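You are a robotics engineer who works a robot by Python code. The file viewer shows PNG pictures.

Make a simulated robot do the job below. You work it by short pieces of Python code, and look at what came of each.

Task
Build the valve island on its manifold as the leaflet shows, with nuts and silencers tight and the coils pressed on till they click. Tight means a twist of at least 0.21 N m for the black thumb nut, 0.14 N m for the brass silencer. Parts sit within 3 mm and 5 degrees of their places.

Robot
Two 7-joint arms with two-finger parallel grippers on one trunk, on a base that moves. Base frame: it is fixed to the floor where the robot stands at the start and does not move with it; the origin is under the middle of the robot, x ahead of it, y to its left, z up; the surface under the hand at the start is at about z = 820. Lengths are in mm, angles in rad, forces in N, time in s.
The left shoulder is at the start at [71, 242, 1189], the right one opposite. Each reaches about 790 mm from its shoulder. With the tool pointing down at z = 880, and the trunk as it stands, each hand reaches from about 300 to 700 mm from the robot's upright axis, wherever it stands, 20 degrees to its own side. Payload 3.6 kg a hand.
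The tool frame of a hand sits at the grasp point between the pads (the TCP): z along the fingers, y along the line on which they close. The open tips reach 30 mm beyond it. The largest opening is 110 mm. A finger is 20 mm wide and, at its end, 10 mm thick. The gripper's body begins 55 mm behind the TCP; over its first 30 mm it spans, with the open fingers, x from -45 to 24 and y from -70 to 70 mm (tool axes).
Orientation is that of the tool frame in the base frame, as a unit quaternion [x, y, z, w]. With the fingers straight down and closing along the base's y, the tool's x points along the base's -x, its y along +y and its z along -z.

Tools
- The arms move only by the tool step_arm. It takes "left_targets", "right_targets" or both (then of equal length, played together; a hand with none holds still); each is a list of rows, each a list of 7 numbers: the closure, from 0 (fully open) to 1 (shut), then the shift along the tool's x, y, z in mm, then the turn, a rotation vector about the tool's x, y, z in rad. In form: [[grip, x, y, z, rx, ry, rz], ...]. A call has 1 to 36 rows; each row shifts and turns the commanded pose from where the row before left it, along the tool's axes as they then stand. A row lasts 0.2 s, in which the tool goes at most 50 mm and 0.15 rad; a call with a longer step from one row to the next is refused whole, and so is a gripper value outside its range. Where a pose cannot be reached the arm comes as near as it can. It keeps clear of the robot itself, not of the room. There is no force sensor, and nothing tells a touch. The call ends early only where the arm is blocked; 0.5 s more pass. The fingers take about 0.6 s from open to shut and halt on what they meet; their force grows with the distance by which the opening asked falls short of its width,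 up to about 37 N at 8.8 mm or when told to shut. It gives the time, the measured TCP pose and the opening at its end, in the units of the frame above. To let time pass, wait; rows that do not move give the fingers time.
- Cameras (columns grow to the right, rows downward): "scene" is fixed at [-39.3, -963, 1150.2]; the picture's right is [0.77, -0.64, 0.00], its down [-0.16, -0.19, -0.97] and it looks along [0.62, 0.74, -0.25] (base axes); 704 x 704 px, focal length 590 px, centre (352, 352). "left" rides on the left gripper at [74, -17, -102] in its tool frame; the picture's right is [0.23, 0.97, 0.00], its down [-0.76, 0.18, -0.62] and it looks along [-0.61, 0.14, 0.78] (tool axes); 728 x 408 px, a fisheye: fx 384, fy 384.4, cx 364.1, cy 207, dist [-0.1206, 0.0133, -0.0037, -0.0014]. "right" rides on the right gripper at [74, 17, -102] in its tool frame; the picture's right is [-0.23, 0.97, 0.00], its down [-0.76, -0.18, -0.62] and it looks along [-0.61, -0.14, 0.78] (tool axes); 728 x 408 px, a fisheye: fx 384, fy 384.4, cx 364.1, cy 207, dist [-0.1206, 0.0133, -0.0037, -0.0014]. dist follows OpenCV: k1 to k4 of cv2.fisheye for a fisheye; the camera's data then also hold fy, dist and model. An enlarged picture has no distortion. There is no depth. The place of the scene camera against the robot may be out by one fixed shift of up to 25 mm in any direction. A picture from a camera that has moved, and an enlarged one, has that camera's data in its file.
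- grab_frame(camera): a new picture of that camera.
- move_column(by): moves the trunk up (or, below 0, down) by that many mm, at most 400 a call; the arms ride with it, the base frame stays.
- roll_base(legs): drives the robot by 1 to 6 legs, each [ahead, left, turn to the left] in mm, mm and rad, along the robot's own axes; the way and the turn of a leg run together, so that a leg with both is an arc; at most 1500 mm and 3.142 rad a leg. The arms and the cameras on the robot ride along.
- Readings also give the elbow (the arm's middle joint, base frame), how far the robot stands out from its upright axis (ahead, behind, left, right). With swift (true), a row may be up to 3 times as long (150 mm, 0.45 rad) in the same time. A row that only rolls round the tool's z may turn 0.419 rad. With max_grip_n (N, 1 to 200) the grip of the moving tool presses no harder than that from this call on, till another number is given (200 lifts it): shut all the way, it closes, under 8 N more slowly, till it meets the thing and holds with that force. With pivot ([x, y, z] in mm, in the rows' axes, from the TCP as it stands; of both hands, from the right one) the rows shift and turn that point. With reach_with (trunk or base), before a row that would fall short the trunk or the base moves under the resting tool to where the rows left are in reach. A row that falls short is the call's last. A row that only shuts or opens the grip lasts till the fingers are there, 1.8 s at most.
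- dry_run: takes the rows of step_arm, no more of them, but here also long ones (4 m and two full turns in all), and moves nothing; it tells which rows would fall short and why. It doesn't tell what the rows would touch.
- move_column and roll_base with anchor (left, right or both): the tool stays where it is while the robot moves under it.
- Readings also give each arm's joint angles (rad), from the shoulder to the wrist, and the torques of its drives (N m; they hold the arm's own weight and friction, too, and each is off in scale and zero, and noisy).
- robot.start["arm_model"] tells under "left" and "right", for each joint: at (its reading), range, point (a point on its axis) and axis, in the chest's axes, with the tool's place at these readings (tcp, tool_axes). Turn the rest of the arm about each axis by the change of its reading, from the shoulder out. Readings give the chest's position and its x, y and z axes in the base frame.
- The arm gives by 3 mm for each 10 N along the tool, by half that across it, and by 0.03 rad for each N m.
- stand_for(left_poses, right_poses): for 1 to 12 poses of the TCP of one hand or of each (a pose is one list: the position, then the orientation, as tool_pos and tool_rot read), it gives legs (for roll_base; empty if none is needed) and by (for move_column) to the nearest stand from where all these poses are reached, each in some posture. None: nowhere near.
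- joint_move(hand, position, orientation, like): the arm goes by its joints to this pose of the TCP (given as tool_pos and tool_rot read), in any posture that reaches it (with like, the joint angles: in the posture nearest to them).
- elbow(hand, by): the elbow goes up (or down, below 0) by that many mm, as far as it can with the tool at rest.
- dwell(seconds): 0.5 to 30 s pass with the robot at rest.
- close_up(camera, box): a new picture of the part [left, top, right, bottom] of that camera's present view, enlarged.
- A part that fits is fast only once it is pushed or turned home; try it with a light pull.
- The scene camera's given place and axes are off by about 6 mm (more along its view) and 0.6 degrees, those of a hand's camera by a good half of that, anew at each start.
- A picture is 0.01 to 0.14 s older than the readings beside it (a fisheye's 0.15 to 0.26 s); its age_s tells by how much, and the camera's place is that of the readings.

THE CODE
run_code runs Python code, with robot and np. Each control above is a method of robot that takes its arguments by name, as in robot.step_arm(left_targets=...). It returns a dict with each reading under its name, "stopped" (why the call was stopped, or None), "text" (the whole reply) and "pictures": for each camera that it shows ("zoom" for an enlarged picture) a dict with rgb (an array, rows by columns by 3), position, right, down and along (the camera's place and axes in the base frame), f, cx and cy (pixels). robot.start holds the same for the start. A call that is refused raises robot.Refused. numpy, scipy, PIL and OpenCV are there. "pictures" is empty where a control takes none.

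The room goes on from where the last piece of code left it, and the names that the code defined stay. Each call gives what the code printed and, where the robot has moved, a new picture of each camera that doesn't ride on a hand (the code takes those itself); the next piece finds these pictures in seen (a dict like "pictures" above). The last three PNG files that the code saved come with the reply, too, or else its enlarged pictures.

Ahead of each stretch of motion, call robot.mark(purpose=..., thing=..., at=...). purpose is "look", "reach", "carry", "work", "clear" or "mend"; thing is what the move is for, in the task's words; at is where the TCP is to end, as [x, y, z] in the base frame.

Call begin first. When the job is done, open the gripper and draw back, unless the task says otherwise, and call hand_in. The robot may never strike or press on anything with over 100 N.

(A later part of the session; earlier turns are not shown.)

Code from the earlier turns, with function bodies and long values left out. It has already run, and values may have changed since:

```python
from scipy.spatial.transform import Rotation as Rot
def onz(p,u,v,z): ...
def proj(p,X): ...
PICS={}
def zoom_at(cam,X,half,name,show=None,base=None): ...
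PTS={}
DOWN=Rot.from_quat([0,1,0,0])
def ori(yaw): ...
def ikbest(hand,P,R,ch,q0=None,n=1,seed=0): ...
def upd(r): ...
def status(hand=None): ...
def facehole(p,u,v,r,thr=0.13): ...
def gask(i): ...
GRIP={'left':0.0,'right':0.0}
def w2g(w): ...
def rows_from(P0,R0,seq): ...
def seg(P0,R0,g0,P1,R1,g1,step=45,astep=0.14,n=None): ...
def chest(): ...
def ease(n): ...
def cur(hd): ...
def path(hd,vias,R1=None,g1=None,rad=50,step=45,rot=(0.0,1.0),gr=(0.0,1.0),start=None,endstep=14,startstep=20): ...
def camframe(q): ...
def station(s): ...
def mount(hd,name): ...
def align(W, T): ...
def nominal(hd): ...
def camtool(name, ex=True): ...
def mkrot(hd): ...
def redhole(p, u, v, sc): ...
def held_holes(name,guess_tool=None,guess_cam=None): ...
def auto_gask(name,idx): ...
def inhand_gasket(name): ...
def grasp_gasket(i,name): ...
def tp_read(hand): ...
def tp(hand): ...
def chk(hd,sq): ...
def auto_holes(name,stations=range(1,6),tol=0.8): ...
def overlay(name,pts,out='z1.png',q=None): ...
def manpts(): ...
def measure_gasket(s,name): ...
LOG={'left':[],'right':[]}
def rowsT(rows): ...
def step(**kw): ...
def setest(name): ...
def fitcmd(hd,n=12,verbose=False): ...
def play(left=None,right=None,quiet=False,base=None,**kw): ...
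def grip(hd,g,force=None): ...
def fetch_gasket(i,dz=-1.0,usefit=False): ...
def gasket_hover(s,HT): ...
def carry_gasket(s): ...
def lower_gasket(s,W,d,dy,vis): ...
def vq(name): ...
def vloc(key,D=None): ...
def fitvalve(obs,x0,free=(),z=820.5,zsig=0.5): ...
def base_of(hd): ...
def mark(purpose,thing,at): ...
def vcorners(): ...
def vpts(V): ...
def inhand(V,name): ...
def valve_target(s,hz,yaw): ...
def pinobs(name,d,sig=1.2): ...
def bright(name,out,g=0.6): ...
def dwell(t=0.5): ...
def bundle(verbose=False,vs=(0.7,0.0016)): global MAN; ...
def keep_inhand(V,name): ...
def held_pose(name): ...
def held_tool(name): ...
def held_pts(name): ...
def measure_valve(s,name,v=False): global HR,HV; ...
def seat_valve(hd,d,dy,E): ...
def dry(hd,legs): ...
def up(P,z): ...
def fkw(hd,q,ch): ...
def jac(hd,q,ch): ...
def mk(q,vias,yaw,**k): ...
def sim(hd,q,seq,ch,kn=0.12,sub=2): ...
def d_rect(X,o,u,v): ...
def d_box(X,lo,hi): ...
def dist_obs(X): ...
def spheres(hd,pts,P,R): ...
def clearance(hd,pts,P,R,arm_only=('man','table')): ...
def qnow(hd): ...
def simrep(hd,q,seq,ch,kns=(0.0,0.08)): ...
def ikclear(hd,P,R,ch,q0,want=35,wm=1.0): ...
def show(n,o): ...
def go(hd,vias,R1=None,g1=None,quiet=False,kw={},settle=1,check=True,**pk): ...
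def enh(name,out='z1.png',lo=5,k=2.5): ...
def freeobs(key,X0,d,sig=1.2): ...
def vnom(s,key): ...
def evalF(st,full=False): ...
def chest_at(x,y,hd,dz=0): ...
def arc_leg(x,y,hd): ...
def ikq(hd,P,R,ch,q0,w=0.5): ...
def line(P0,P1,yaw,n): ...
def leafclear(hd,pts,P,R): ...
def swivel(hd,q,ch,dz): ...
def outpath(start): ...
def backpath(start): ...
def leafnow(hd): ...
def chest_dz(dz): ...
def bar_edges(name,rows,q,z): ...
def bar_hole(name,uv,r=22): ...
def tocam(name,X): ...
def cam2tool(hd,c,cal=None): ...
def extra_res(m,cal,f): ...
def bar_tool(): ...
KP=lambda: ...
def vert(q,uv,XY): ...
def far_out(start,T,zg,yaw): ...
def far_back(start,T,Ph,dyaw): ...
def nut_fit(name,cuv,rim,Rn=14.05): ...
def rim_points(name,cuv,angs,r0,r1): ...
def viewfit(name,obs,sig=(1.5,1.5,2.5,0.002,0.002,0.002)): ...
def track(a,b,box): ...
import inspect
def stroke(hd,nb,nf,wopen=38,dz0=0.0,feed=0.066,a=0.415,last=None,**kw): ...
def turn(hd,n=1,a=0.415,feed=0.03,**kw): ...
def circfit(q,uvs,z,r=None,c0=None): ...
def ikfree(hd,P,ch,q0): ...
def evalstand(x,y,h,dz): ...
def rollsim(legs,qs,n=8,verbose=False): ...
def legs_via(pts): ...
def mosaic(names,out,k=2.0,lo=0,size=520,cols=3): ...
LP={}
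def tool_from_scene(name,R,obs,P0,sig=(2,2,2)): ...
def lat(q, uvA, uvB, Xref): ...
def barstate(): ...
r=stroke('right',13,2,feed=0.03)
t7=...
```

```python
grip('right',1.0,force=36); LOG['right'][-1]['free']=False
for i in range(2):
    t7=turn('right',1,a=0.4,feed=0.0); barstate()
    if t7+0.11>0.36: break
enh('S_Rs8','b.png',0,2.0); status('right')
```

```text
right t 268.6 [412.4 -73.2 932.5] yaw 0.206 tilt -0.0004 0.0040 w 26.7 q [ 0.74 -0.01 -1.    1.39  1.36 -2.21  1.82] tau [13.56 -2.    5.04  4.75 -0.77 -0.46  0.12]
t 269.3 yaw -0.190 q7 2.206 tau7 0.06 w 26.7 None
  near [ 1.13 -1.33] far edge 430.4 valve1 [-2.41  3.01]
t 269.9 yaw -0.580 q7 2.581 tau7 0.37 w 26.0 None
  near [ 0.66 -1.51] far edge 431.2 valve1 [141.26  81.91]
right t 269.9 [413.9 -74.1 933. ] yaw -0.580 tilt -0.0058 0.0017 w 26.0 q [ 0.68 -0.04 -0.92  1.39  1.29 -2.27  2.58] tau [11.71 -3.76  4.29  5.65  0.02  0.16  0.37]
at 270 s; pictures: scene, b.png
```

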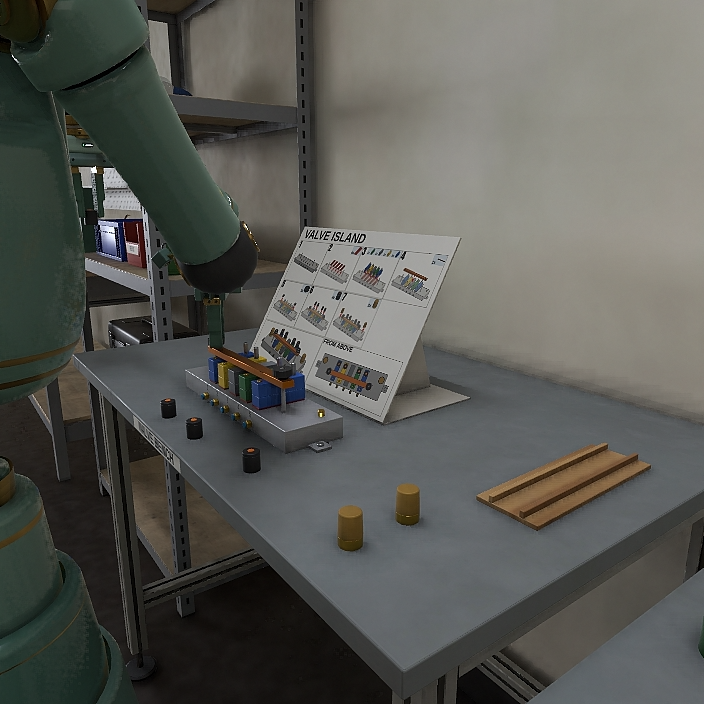

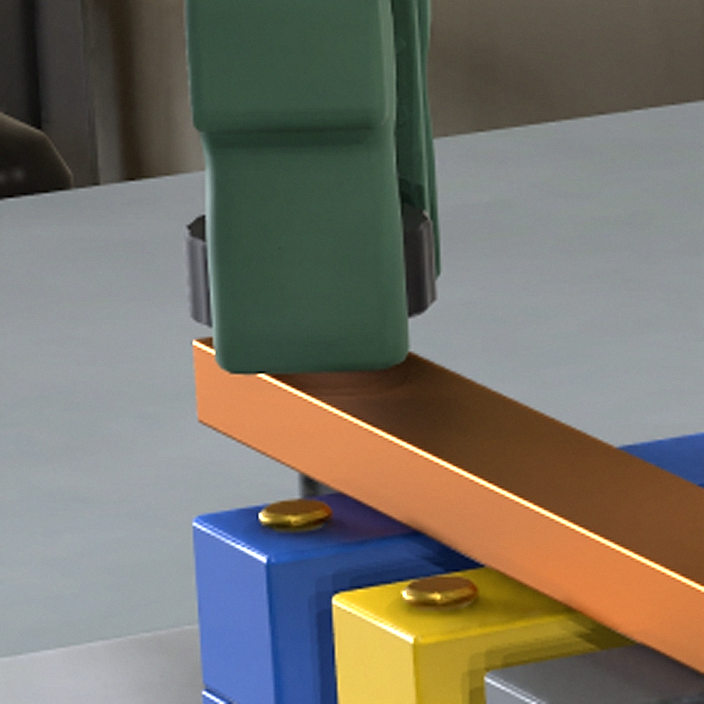

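```python
src=inspect.getsource(path).replace('def path(','def path2(').replace('startstep=20):','startstep=20,rate=0.40):').replace('A/0.135','A/rate').replace('Rot.from_rotvec(rv*f)*R0','R0*Rot.from_rotvec([0,0,-rv[2]*f])')
exec(src)
def go2(hd,vias,dyaw,g1=None,settle=1,kw={},sim=False,**pk):
    b=base_of(hd)
    sq=path2(hd,vias,float(dyaw),g1,start=(b[0],b[1],GRIP[hd]),**pk); sq=sq+[sq[-1]]*settle
    rows=np.array(rows_from(*b,sq)); rows[:,4:6]=0; rows=rows.tolist()
    t=robot.dry_run(**{hd+'_targets':rows})['text']
    if sim:
        simrep(hd,qnow(hd),sq,chest()); print(t,len(rows)); return sq
    if 'every row' not in t: raise RuntimeError(t)
    r=step(**{hd+'_targets':rows},**kw); GRIP[hd]=sq[-1][2]
    P,R=tp(hd); print(hd,'err',P-sq[-1][0],'rows',len(rows),r['stopped'],'elbow',r[hd+'_elbow']); status(hd); return r
mark('clear','black thumb nut',(412,-73.5,965))
grip('right',w2g(42)); LOG['right'][-1]['free']=True
b=base_of('right'); print(b[0],(b[1]*DOWN.inv()).as_euler('ZYX'))
P=b[0]; S2c=np.array([396.7,-296.9,916.6])
vias=[up(P,985),[S2c[0],S2c[1],985],up(S2c,958)]
sq=go2('right',vias,5.15,w2g(42),sim=True,rad=30,rot=(0.06,0.97),settle=2)
print([np.round(s[0]).tolist() for s in sq])
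```

```text
right t 270.4 [413.1 -74.8 932.2] yaw -0.590 tilt -0.0038 0.0012 w 41.9 q [ 0.68 -0.04 -0.92  1.39  1.29 -2.27  2.59] tau [12.03 -4.67  4.12  6.04 -0.01  0.06 -0.11]
[412.09 -74.62 933.94] [-0.59 -0.    0.  ]
  sim 0.00: clear 119 man5 at 11/34 err 3.1 margin 0.00 q end [ 0.26  0.35 -0.44  2.07  1.76 -2.86 -2.41] elbow [ 211.63 -489.04 1035.46]
  sim 0.08: clear 122 man5 at 0/34 err 0.0 margin 0.33 q end [ 0.43  0.59 -0.71  2.07  1.65 -2.42 -2.51] elbow [ 258.49 -541.49 1078.3 ]
every row is in reach 17
[[412.0, -75.0, 955.0], [412.0, -79.0, 973.0], [411.0, -94.0, 984.0], [409.0, -113.0, 985.0], [408.0, -131.0, 985.0], [407.0, -150.0, 985.0], [406.0, -169.0, 985.0], [404.0, -188.0, 985.0], [403.0, -206.0, 985.0], [402.0, -225.0, 985.0], [400.0, -244.0, 985.0], [399.0, -263.0, 985.0], [398.0, -281.0, 984.0], [397.0, -296.0, 973.0], [397.0, -297.0, 958.0], [397.0, -297.0, 958.0], [397.0, -297.0, 958.0]]
at 270 s; pictures: scene
```

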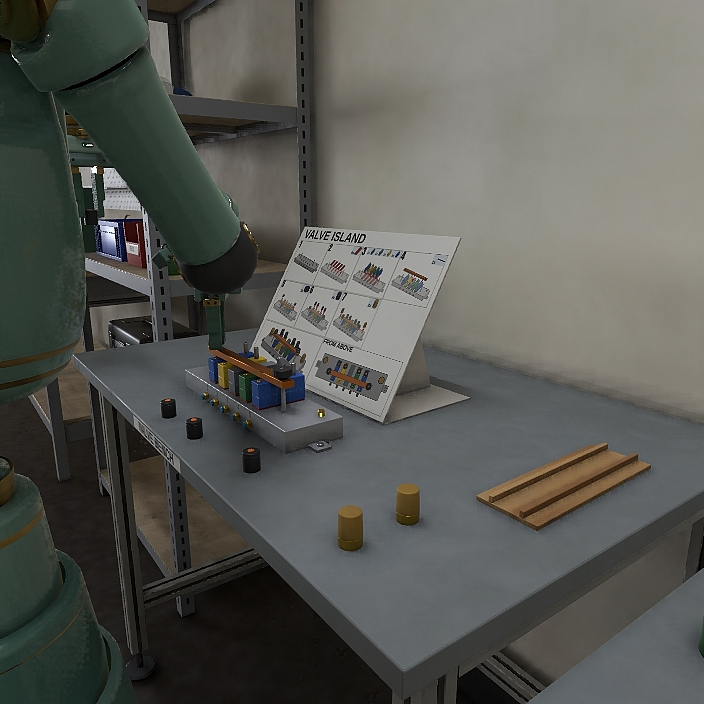

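```python
T=np.array([397.4,-297.4,935.0])
mark('reach','black thumb nut',T)
r=go2('right',[up(P,985),up(T,985),T],5.15,w2g(42),rad=[25,25],rot=(0.06,0.85),settle=2)
zoom_at('right',up(T,916),75,'Rn3'); enh('Rn3','a.png',5,2.0)
zoom_at('scene',np.array([397.1,-296.8,906]),24,'S_n2c'); enh('S_n2c','b.png',0,2.0)
```

```text
Traceback (most recent call last):
  File "code175", line 4, in <module>
    r=go2('right',[up(P,985),up(T,985),T],5.15,w2g(42),rad=[25,25],rot=(0.06,0.85),settle=2)
  File "code174", line 12, in go2
    r=step(**{hd+'_targets':rows},**kw); GRIP[hd]=sq[-1][2]
  File "code35", line 9, in step
    r=upd(robot.step_arm(**kw))
          ~~~~~~~~~~~~~~^^^^^^
Refused: row 2 steps farther than a row can; nothing moved
at 270 s; pictures: scene
```

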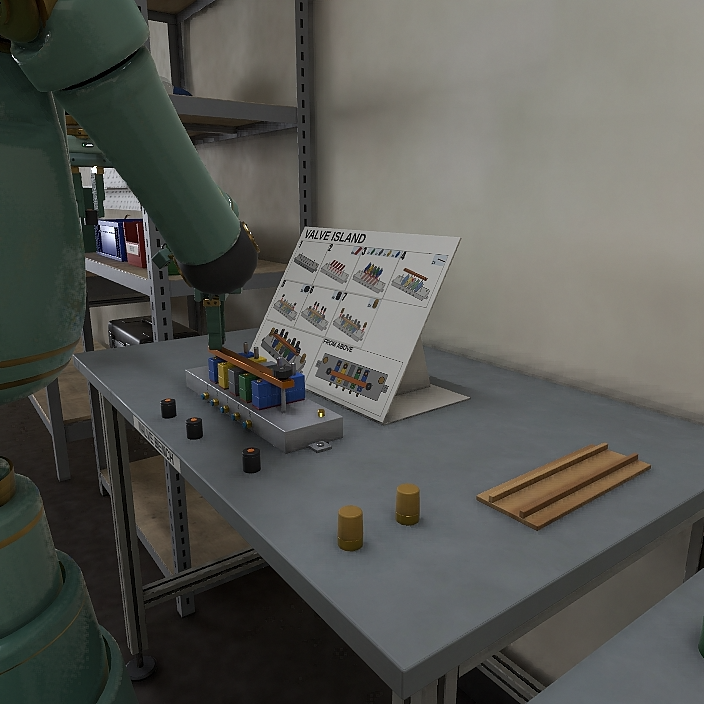

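```python
r=go2('right',[up(P,990),up(T,990),T],5.15,w2g(42),rad=[25,25],rot=(0.06,0.85),settle=2,kw=dict(swift=True),step=22)
zoom_at('right',up(T,916),75,'Rn3'); enh('Rn3','a.png',5,2.0)
zoom_at('scene',np.array([397.1,-296.8,906]),24,'S_n2c'); enh('S_n2c','b.png',0,2.0)
```

```text
right err [ 0.6 -0.1 -4.4] rows 19 None elbow [244.7, -535.8, 1065.9]
right t 274.3 [ 398.  -297.5  930.6] yaw -1.727 tilt -0.0013 0.0015 w 41.9 q [ 0.37  0.56 -0.69  2.01  1.51 -2.33 -2.63] tau [ 8.62  2.24  5.04  5.34 -0.03  0.11 -0.15]
at 274 s; pictures: scene, a.png, b.png
```

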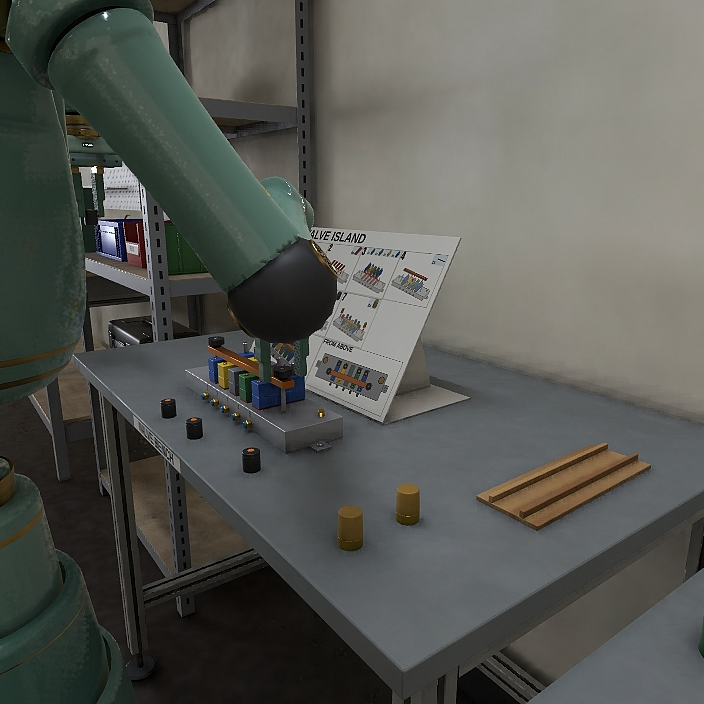

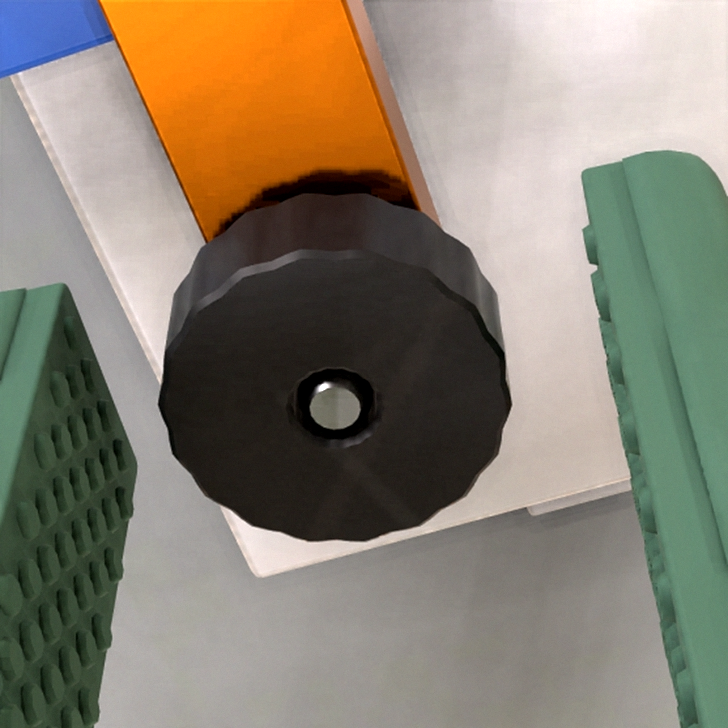

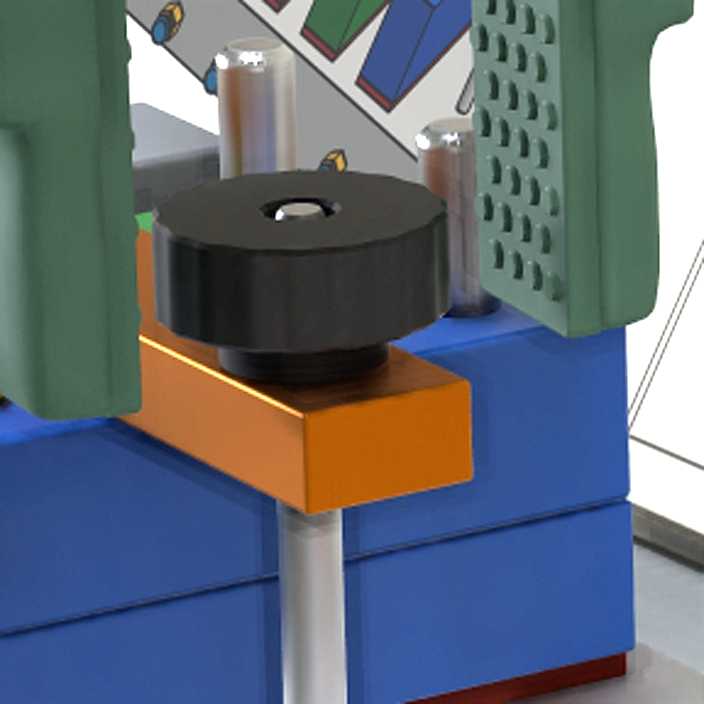

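```python
q=vq('Rn3'); Pt,Rt=camtool('Rn3'); print(Pt)
pts=rim_points('Rn3',(335,400),np.arange(0,181,10),130,185)
for z in (914,915,916,917):
    c,e=circfit(q,pts,z); print(z,c,'in tool',Rt.inv().apply(np.r_[c[:2],z]-Pt))
qs=vq('S_n2c')
obs=[((-10,20.95,30),(141,413)),((-10,-20.95,30),(566,337)),((10,-20.95,30),(481,287))]
for l,u in obs: print(proj(qs,Pt+Rt.apply(l)),proj(qs,Pt+Rt.apply(np.array(l)*[1,-1,1])),u)
print(proj(qs,[397.1,-296.8,916.6]))
```

```text
[ 397.97 -297.36  931.65]
914 [ 396.79 -296.88   14.03] in tool [ 0.3  -1.33 17.65]
915 [ 397.05 -296.27   13.91] in tool [ 0.94 -1.16 16.65]
916 [ 397.31 -295.66   13.79] in tool [ 1.58 -0.98 15.65]
917 [ 397.58 -295.06   13.67] in tool [ 2.22 -0.81 14.65]
[[565.89 353.31]] [[154.85 424.66]] (141, 413)
[[154.85 424.66]] [[565.89 353.31]] (566, 337)
[[ 69.14 369.06]] [[474.12 300.53]] (481, 287)
[[300.94 209.08]]
at 274 s; pictures: none, as the robot has not moved
```

```python
mark('work','black thumb nut',(397.2,-296.5,934))
g=w2g(42)
rows=[[w2g(34),1.1,-1.1,-1.6,0,0,0],[1,0,0,0,0,0,0]]+[[1,0,0,0.03,0,0,0.415]]*4
print(robot.dry_run(right_targets=rows+[[1,0,0,0,0,0,0.415]]*9)['text'])
r=step(right_targets=rows,max_grip_n=36); GRIP['right']=1.0; LOG['right'][-1]['free']=False; status('right')
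def barstate2():
    zoom_at('scene',np.array([397.1,-296.8,906]),24,'S_n2d')
    print('  bar',track('S_n2c','S_n2d',(280,470,490,530))[0],'valve5',track('S_n2c','S_n2d',(560,460,680,540))[0])
barstate2(); t7=r['right_joint torques'][6]
for i in range(4):
    if t7+0.12>0.2: break
    t7=turn('right',2,feed=0.03); barstate2()
enh('S_n2d','b.png',0,2.0); status('right')
```

```text
every row is in reach
right t 276.4 [ 395.8 -297.3  934.4] yaw 2.903 tilt 0.0022 0.0017 w 26.9 q [ 0.35  0.54 -0.66  2.02  1.52 -2.38 -0.96] tau [ 9.89  2.99  5.61  5.59 -0.04  0.19  0.15]
  bar [0.08 0.33] valve5 [ 0.01 -0.05]
right t 276.4 [ 395.8 -297.3  934.4] yaw 2.903 tilt 0.0022 0.0017 w 26.9 q [ 0.35  0.54 -0.66  2.02  1.52 -2.38 -0.96] tau [ 9.89  2.99  5.61  5.59 -0.04  0.19  0.15]
at 276 s; pictures: scene, b.png
```

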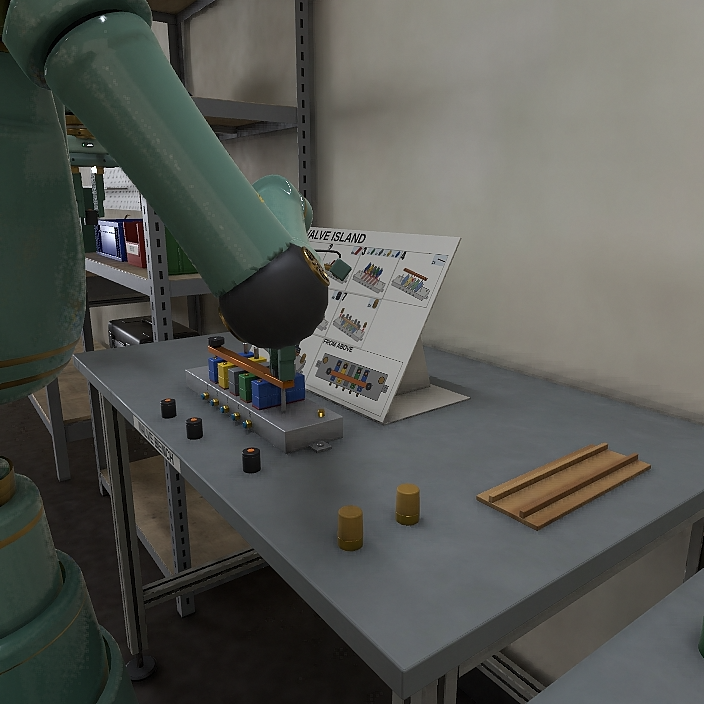

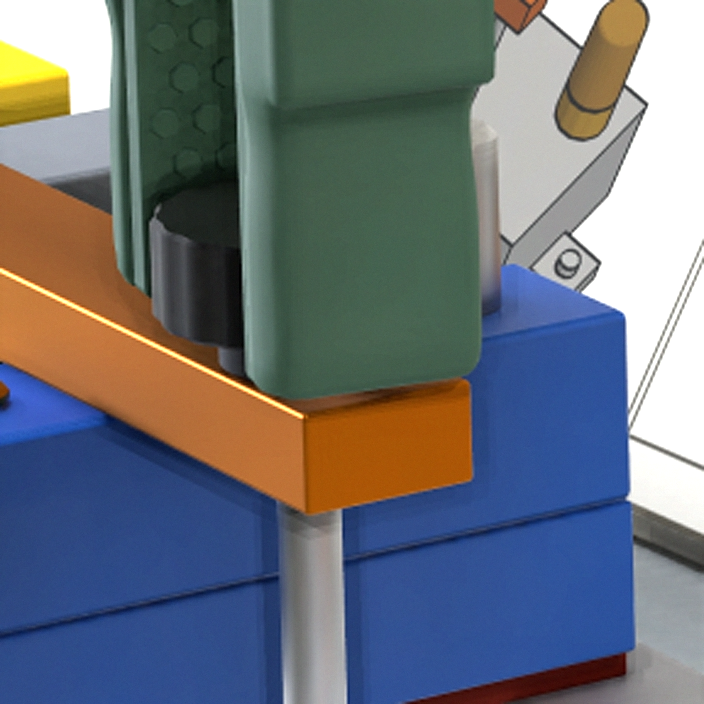

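```python
def nutpic(n):
    P,R=tp('right'); zoom_at('right',P+R.apply([0,0,17]),70,n)
nutpic('Rn4')
for i in range(2):
    t7=turn('right',1,feed=0.0); barstate2(); nutpic('Rn%d'%(5+i))
    if t7+0.12>0.45: break
mosaic(['Rn3','Rn4','Rn5']+(['Rn6'] if i else []),'a.png',k=2.5,size=500,cols=2); enh('S_n2d','b.png',0,2.0); status('right')
```

```text
t 277.0 yaw 2.497 q7 -0.553 tau7 0.22 w 26.8 None
  bar [0.08 0.36] valve5 [ 0.   -0.06]
t 277.5 yaw 2.076 q7 -0.131 tau7 0.22 w 26.1 None
  bar [0.06 0.33] valve5 [-0.01  0.05]
right t 277.5 [ 396.  -296.9  934.7] yaw 2.076 tilt -0.0003 -0.0045 w 26.1 q [ 0.34  0.52 -0.64  2.02  1.52 -2.4  -0.13] tau [ 9.12  2.57  5.5   5.94 -0.05  0.36  0.22]
at 278 s; pictures: scene, a.png, b.png
```

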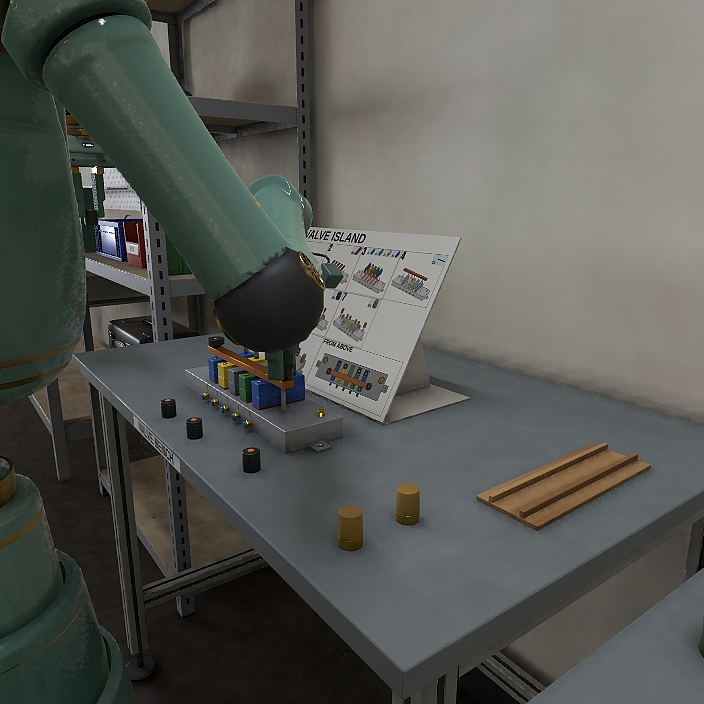

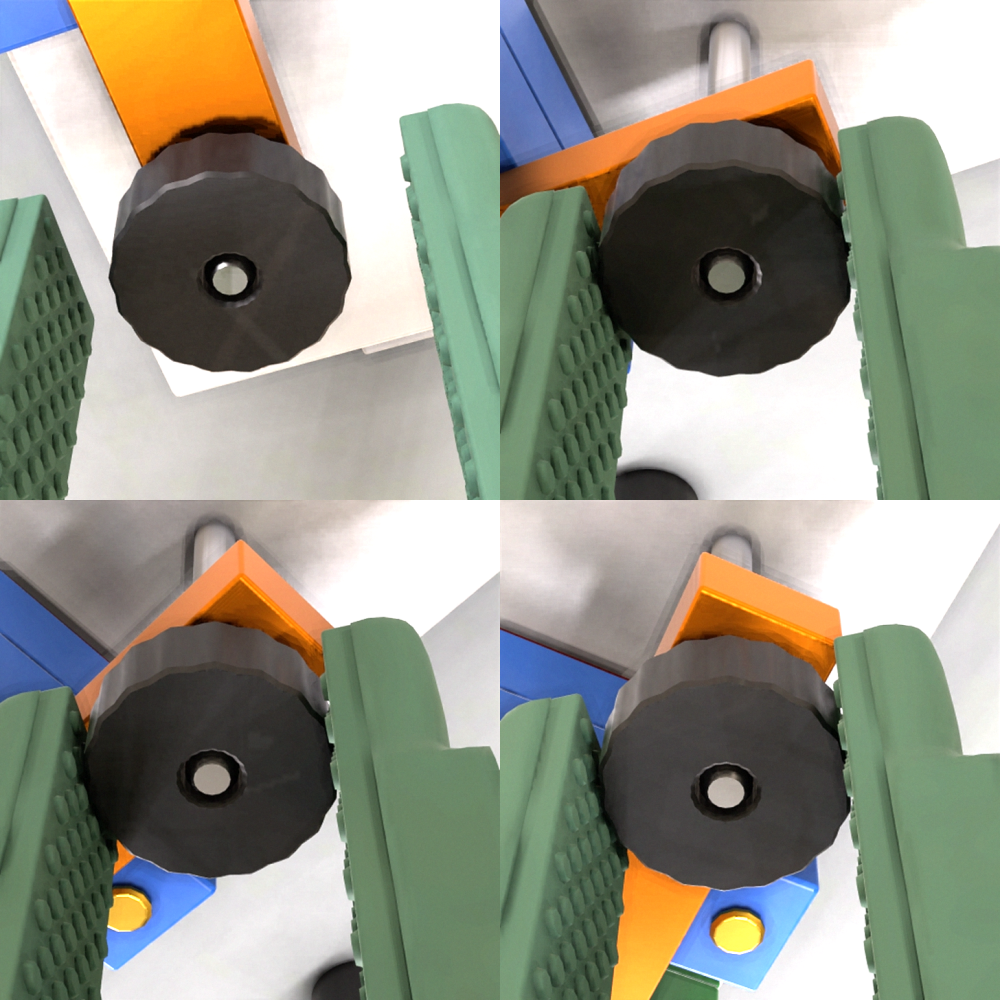

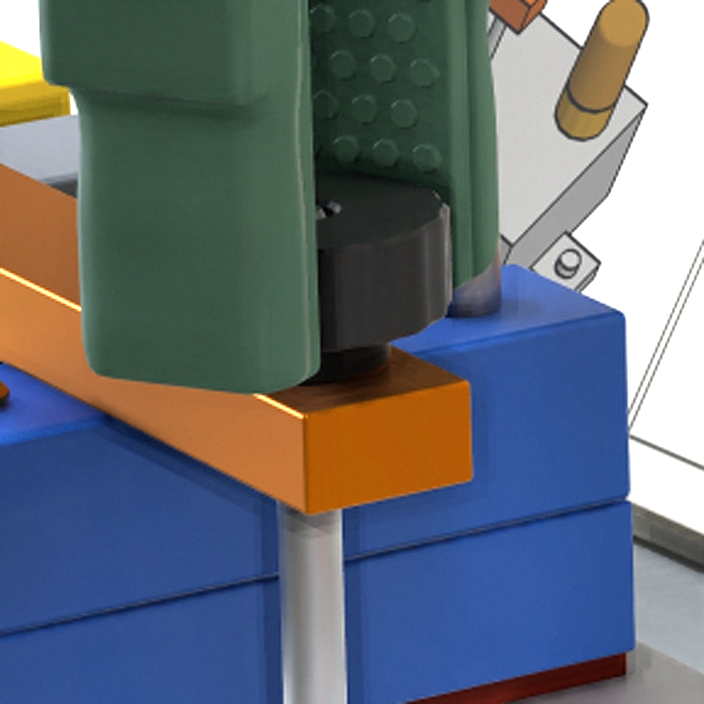

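```python
mark('clear','black thumb nut',(397,-297,965))
grip('right',w2g(44)); LOG['right'][-1]['free']=True
def ST(s): return PTS[('f','stem',s,0)].copy()
print({s:ST(s) for s in (1,2,4,5)})
bR=base_of('right'); print(bR[0],tp('right')[0]); fitcmd('right',verbose=True)
C3=LP['c3']
sqR=path('right',[up(bR[0],975),[C3[0]+10,C3[1]+8,965],up(C3,915)],ori(1.85),w2g(44),start=(bR[0],bR[1],GRIP['right']),rad=[25,40],rot=(0.2,0.9))
o=simrep('right',qnow('right'),sqR,chest())
s2=path('right',[up(C3,863)],None,None,start=sqR[-1]); s3=path('right',[up(C3,925),[ST(5)[0]-30,ST(5)[1]-30,1000],up(ST(5),965),up(ST(5),934)],ori(1.85),1.0,start=s2[-1])
o=simrep('right',qnow('right'),sqR+s2+s3,chest())
print(robot.dry_run(right_targets=rows_from(*bR,sqR+s2+s3))['text'])
bL=tp('left')
sqL=path('left',[[ST(1)[0]-15,ST(1)[1]+25,1020],up(ST(1),968)],ori(1.507),1.0,start=(bL[0],bL[1],1.0),rad=50)
o=simrep('left',qnow('left'),sqL,chest())
```

```text
right t 278.2 [ 396.4 -296.5  935.6] yaw 2.064 tilt 0.0007 -0.0027 w 43.6 q [ 0.34  0.53 -0.64  2.02  1.52 -2.4  -0.12] tau [ 9.24  2.8   4.68  5.38  0.07 -0.03 -0.13]
{1: array([ 445.72, -111.93,  910.23]), 2: array([ 442.9 , -149.41,  910.09]), 4: array([ 437.94, -225.71,  910.12]), 5: array([ 436.84, -263.9 ,  910.27])}
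[ 396.53 -296.21  935.81] [ 396.4 -296.5  935.6]
[[   1.07   -0.32    0.49    0.85   -1.4     0.1   391.8  -562.4  1171.1 ]
 [  -1.32    0.51    2.32    2.85    2.07    1.66  279.3  -461.9   901.9 ]
 [  -0.91   -0.97    1.33   -0.27    1.3     2.82  282.7  -464.1   853.  ]
 [  -0.11    0.83    0.31    1.84   -4.37    2.02  412.5   -72.2   962.6 ]
 [   0.04    0.38    0.61    1.85   -4.37   -0.37  412.5   -74.7   950.9 ]
 [   0.82   -0.1    -1.11    0.05   -1.9     1.5   413.1   -74.8   932.2 ]
 [   0.54   -0.03   -3.73   -0.3     0.62   -1.44  398.   -297.5   930.6 ]
 [  -0.13   -0.29   -0.21    1.91   -0.82   -4.27  396.4  -296.5   935.6 ]]
  sim 0.00: clear 136 man13 at 11/12 err 0.0 margin 0.14 q end [-0.08  0.73 -0.51  2.32  1.31 -2.18 -0.04] elbow [ 146.84 -610.68 1078.83]
  sim 0.08: clear 136 man13 at 11/12 err 0.0 margin 0.14 q end [ 0.02  0.84 -0.64  2.32  1.31 -2.06  0.01] elbow [ 173.76 -627.26 1099.41]
  sim 0.00: clear 87 man13 at 17/34 err 0.0 margin 0.14 q end [ 0.43  0.37 -0.61  1.83  1.49 -2.45  0.03] elbow [ 258.22 -480.66 1053.98]
  sim 0.08: clear 87 man13 at 17/34 err 0.0 margin 0.14 q end [ 0.58  0.52 -0.84  1.83  1.53 -2.22  0.05] elbow [ 292.46 -512.05 1086.91]
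every row is in reach
  sim 0.00: clear 104 fin17 at 19/20 err 0.0 margin 0.28 q end [ 1.41  0.07 -1.82  1.34 -2.16  1.51 -0.98] elbow [ 293.72  117.5  1247.78]
  sim 0.08: clear 104 fin17 at 19/20 err 0.0 margin 0.28 q end [ 1.42  0.06 -1.84  1.34 -2.14  1.49 -0.97] elbow [ 294.73  116.75 1251.34]
at 278 s; pictures: scene
```

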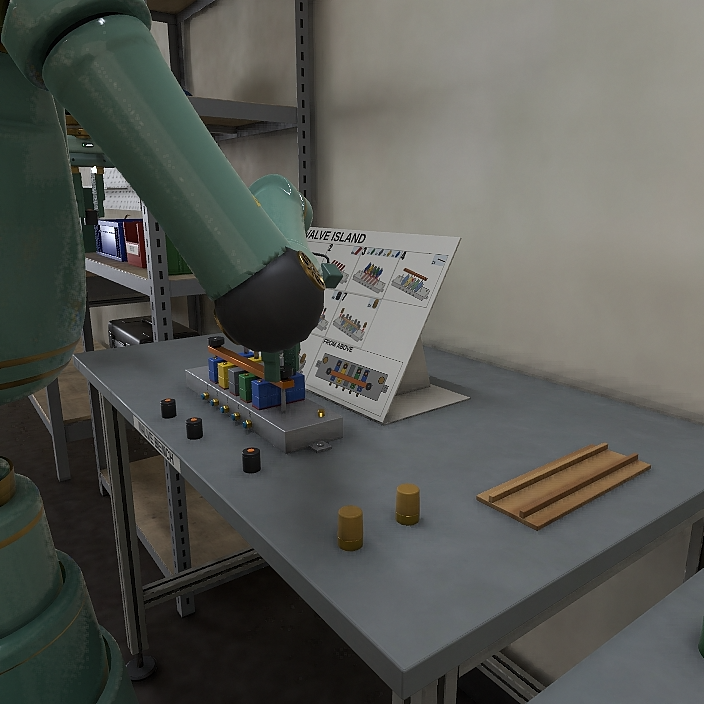

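```python
mark('reach','coil',up(C3,915))
r=go('right',[up(bR[0],975),[C3[0]+10,C3[1]+8,965],up(C3,915)],ori(1.85),w2g(40),rad=[25,40],rot=(0.2,0.9),settle=0)
r=upd(robot.elbow(hand='right',by=110)); print(r['stopped'],r['right_elbow']); LOG['right'].clear(); status('right')
zoom_at('right',C3,60,'Rc3'); enh('Rc3','a.png',5,2.5); print(proj(vq('Rc3'),C3))
```

```text
right err [ 0.57 -0.11 -1.1 ] [ 3.59 -5.21 -5.41] mrad
right t 280.1 [ 303.2 -368.2  913.9] yaw 1.845 tilt -0.0020 -0.0060 w 39.4 q [-0.03  0.81 -0.59  2.31  1.29 -2.08 -0.01] tau [ 4.9   4.82  4.21  5.51  0.01 -0.01 -0.14]
elbow [159.9, -621.6, 1092.2] rows 6
None [285.5, -643.9, 1198.4]
right t 281.7 [ 303.7 -367.4  914. ] yaw 1.845 tilt -0.0004 -0.0072 w 39.4 q [ 0.84  1.08 -1.61  2.31  1.23 -1.56  0.21] tau [ 7.08  5.13  5.09  4.46  0.07  0.06 -0.18]
[[344.79 431.75]]
at 282 s; pictures: scene, a.png
```

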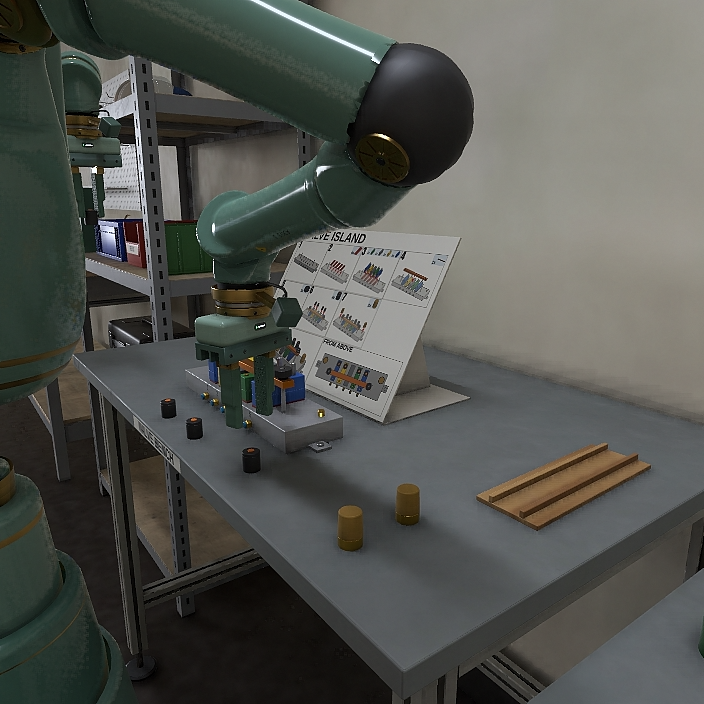

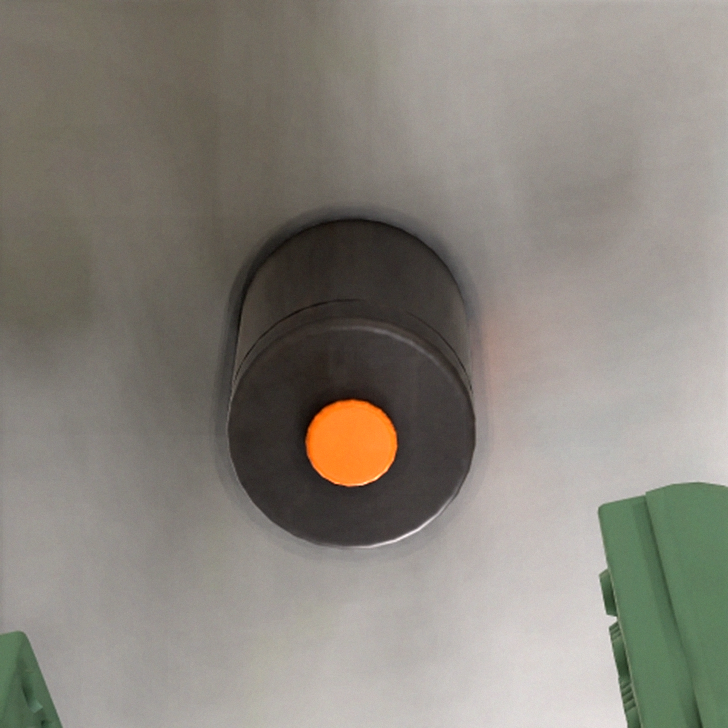

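```python
q=vq('Rc3'); Pt,Rt=camtool('Rc3'); X=onz(q,351.5,443,846.7); print(X,Pt,tp('right')[0],(Rt*DOWN.inv()).as_euler('ZYX'))
b=(0.5*(Pt+tp('right')[0]),tp('right')[1])
T=b[0]+(X-Pt)*[1,1,0]; T[2]=863.3; print(T)
mark('reach','coil',T)
sq=path('right',[up(T,885),T],Rot.from_rotvec([0,0,0.005])*Rot.from_rotvec(0.7*(ori(1.845)*b[1].inv()).as_rotvec())*b[1],w2g(34),start=(b[0],b[1],GRIP['right']),rad=8)
r=play(right=sq+sq[-1:],base={'right':b})
grip('right',1.0,force=30); LOG['right'][-1]['free']=False
P,R=tp('right'); zoom_at('right',P+R.apply([0,0,20]),60,'Rc3b'); enh('Rc3b','a.png',5,2.5)
zoom_at('scene',up(C3,838),26,'S_Rc3'); enh('S_Rc3','b.png',0,2.0)
```

```text
[ 302.01 -367.16  846.7 ] [ 301.81 -365.75  914.21] [ 303.7 -367.4  914. ] [ 1.85 -0.   -0.01]
[ 302.96 -367.98  863.3 ]
right err [ 0.24 -2.02 -0.6 ] [0.09 6.44 4.72] mrad
right t 283.2 [ 303.2 -370.   862.7] yaw 1.855 tilt -0.0020 0.0040 w 33.7 q [ 0.75  1.02 -1.63  2.16  1.11 -1.44  0.12] tau [ 7.65  5.48  4.96  4.67  0.06 -0.01 -0.11]
right t 284.2 [ 303.5 -370.2  862.9] yaw 1.855 tilt -0.0036 0.0052 w 20.8 q [ 0.75  1.02 -1.63  2.16  1.11 -1.44  0.11] tau [ 7.44  4.16  4.84  4.43  0.04  0.   -0.13]
at 284 s; pictures: scene, a.png, b.png
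```

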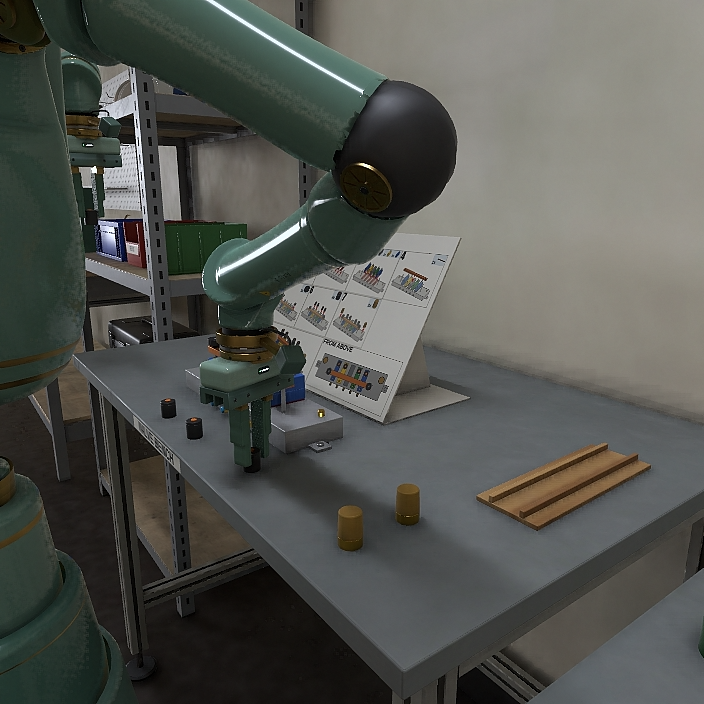

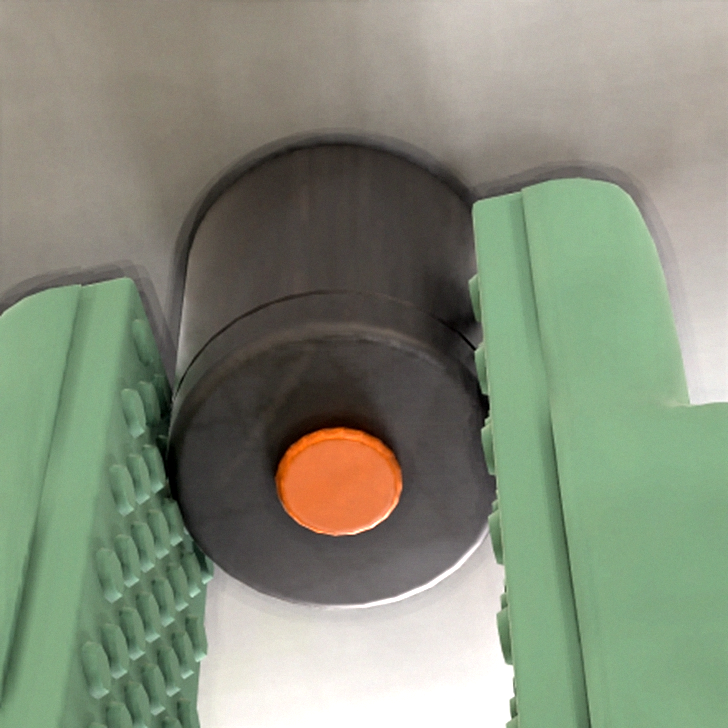

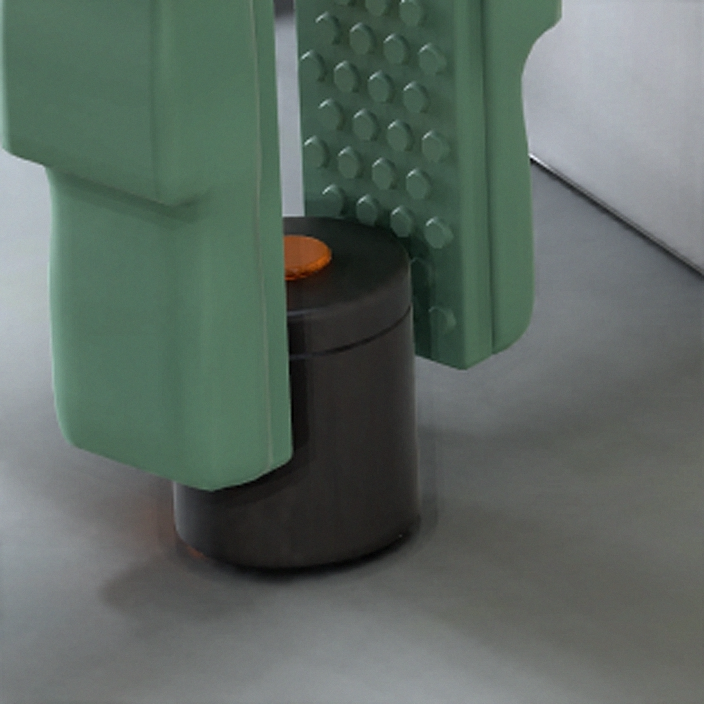

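```python
q=vq('Rc3b'); Pt,Rt=camtool('Rc3b'); print('R dot in tool',Rt.inv().apply(onz(q,339,482,846.7)-Pt))
bR=base_of('right'); bL=tp('left'); GRIP['left']=1.0
WAIT=np.array([430,-445,985.])
RL=ori(1.507); TL=ST(1)-RL.apply([1.0,0,0]); TL[2]=966
sqR=path('right',[[bR[0][0]+5,bR[0][1]-3,935],WAIT],ori(1.85),1.0,start=(bR[0],bR[1],1.0),rad=45)
sqL=path('left',[[TL[0]-15,TL[1]+25,1015],TL],RL,1.0,start=(bL[0],bL[1],1.0),rad=50); sqL=sqL+sqL[-1:]*2
n=len(sqL); sqR=sqR+sqR[-1:]*(n-len(sqR))
print(robot.dry_run(left_targets=rows_from(*bL,sqL),right_targets=rows_from(*bR,sqR))['text'],n)
mark('carry','coil',TL)
r=play(left=sqL,right=sqR,base={'left':bL,'right':bR})
zoom_at('left',ST(1)+np.array([0,0,5]),130,'Lk1'); enh('Lk1','a.png',5,1.8)
zoom_at('scene',up(ST(1),918),26,'S_k1'); enh('S_k1','b.png',0,2.0)
```

```text
R dot in tool [-0.42 -0.4  16.23]
every row is in reach 12
left err [ 0.81  1.53 -0.6 ] [ 0.   0.  -2.7] mrad
left t 287.4 [ 446.6 -109.4  965.4] yaw 1.504 tilt 0.0000 0.0000 w 20.8 q [ 1.41  0.07 -1.83  1.34 -2.16  1.5  -0.99] tau [16.71  0.43  7.32  1.95  0.12  0.03 -0.09]
right err [ 0.4 -2.  -1.2] [2.01 6.   4.59] mrad
right t 287.4 [ 430.4 -447.   983.8] yaw 1.855 tilt -0.0036 0.0052 w 20.8 q [ 1.05  1.27 -1.43  2.07  1.68 -1.55 -0.33] tau [ 9.09  5.1   7.36  2.29  0.04  0.02 -0.14]
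at 287 s; pictures: scene, a.png, b.png
```

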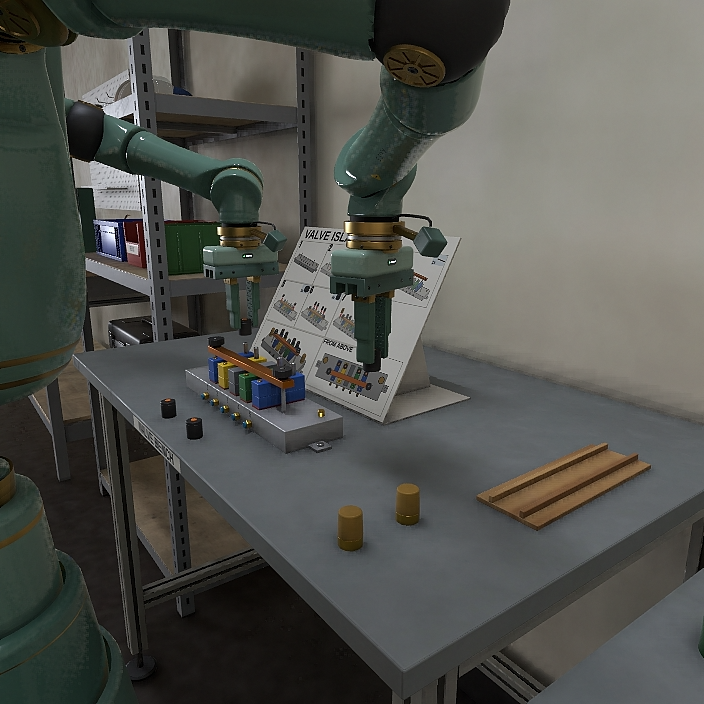

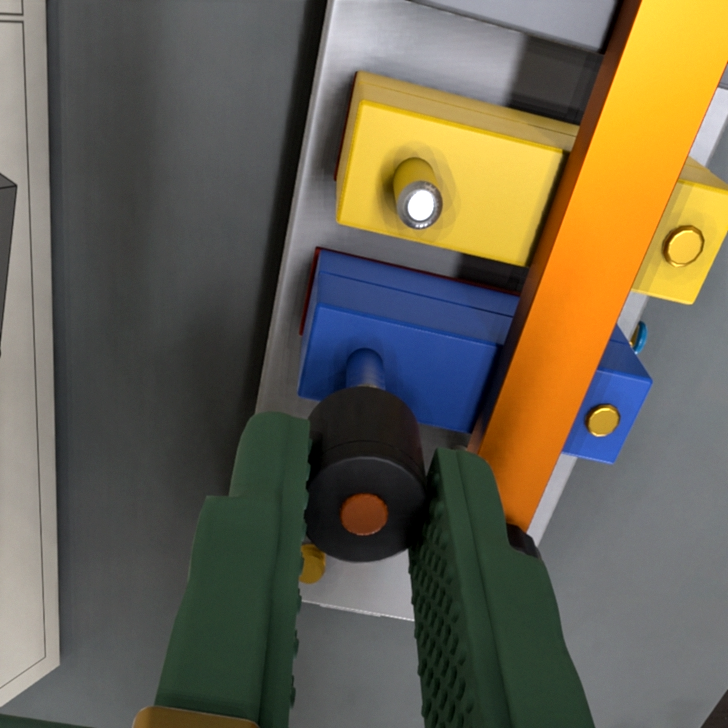

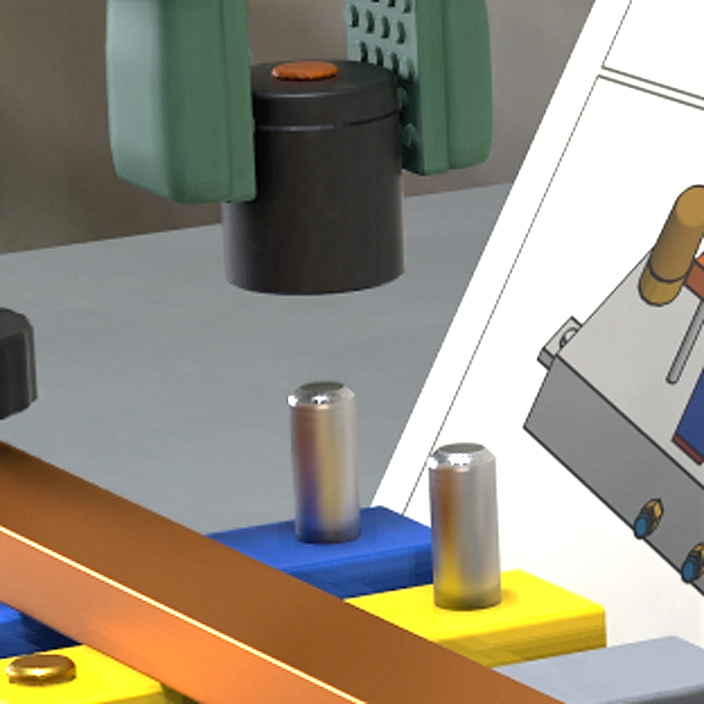

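```python
zoom_at('left',ST(1)+np.array([0,0,5]),55,'Lk1z'); enh('Lk1z','a.png',5,2.4)
x,e=viewfit('Lk1',[(ST(2),(420.5,205)),(PTS[('f','btn',1,0)],(603.5,420.5)),(PTS[('f','btn',2,0)],(685,246))]); print(x,e)
q=vq('Lk1'); Pt,Rt=camtool('Lk1'); print(Pt, 'stem base',onz(q,364.5,366,891.6),ST(1))
for zt in (15,16,17): print(zt,onz(q,365,513.5,Pt[2]-zt))
qs=vq('S_k1'); print(vert(qs,(306,69),ST(1)),vert(qs,(314.5,272),ST(1)),vert(qs,(321,386),ST(1)),vert(qs,(328,534),ST(1)))
```

```text
[-0.85  0.63 -1.6   0.   -0.   -0.  ] 3.045264080770494
[ 447.14 -109.5   963.96] stem base [ 445.9  -111.07  891.6 ] [ 445.72 -111.93  910.23]
15 [ 446.9  -110.47  948.96]
16 [ 446.77 -109.83  947.96]
17 [ 446.63 -109.19  946.96]
[ 445.43 -111.77  950.1 ] [ 445.33 -111.71  924.86] [ 445.45 -111.78  910.52] [ 445.46 -111.79  891.76]
at 287 s; pictures: a.png
```

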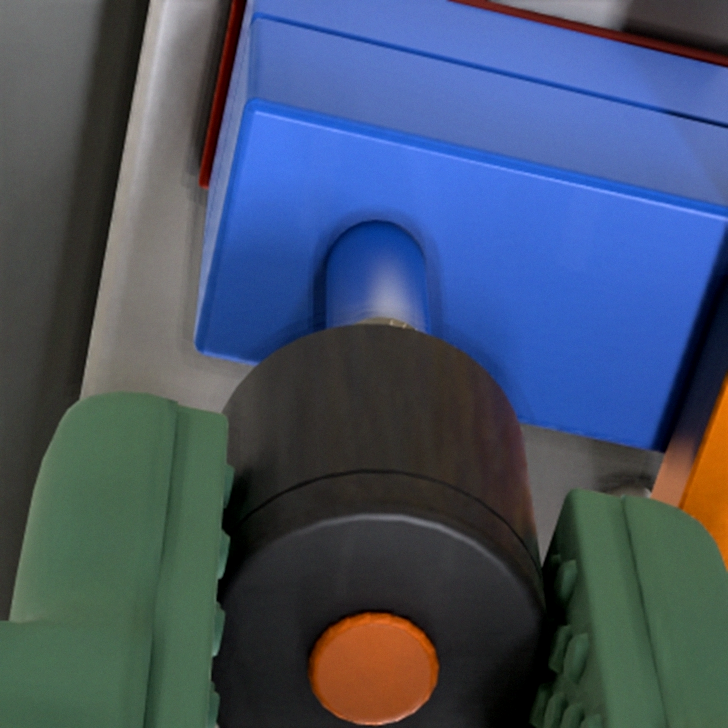

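```python
n1,d1=lat(vq('Lk1z'),(376.5,295),(374,668),ST(1)); n2,d2=lat(vq('S_k1'),(324.5,465),(314.5,272),ST(1))
off=np.linalg.solve(np.array([n1,n2]),[d1,d2]); print(n1,d1,n2,d2,off)
b=base_of('left'); T=b[0]+np.r_[-0.8*off,-22.5]
mark('carry','coil',T)
sq=[(b[0]+np.r_[-0.8*off,-8],b[1],1.0),(b[0]+np.r_[-0.8*off,-14],b[1],1.0),(b[0]+np.r_[-0.8*off,-18.5],b[1],1.0),(T,b[1],1.0)]
r=play(left=sq,base={'left':b}); LOG['left'][-1]['free']=False
zoom_at('scene',up(ST(1),918),26,'S_k1b'); enh('S_k1b','b.png',0,2.0)
print(track('S_k1','S_k1b',(262,55,345,135)),track('S_k1','S_k1b',(110,20,230,190)))
```

```text
[0.98 0.22] 1.2819979216236355 [ 0.87 -0.49] -0.1210141838455035 [0.9  1.85]
left err [0.53 1.78 1.1 ] [ 0.51  1.6  -1.06] mrad
left t 288.5 [ 446.  -109.8  944.2] yaw 1.506 tilt -0.0014 0.0015 w 20.8 q [ 1.37  0.05 -1.84  1.29 -2.17  1.47 -0.99] tau [16.43 -0.38  6.96  1.97  0.05 -0.21 -0.01]
(array([ 14.22, 171.64]), np.float32(0.9186561)) (array([ 15.51, 161.34]), np.float32(0.9405003))
at 289 s; pictures: scene, b.png
```

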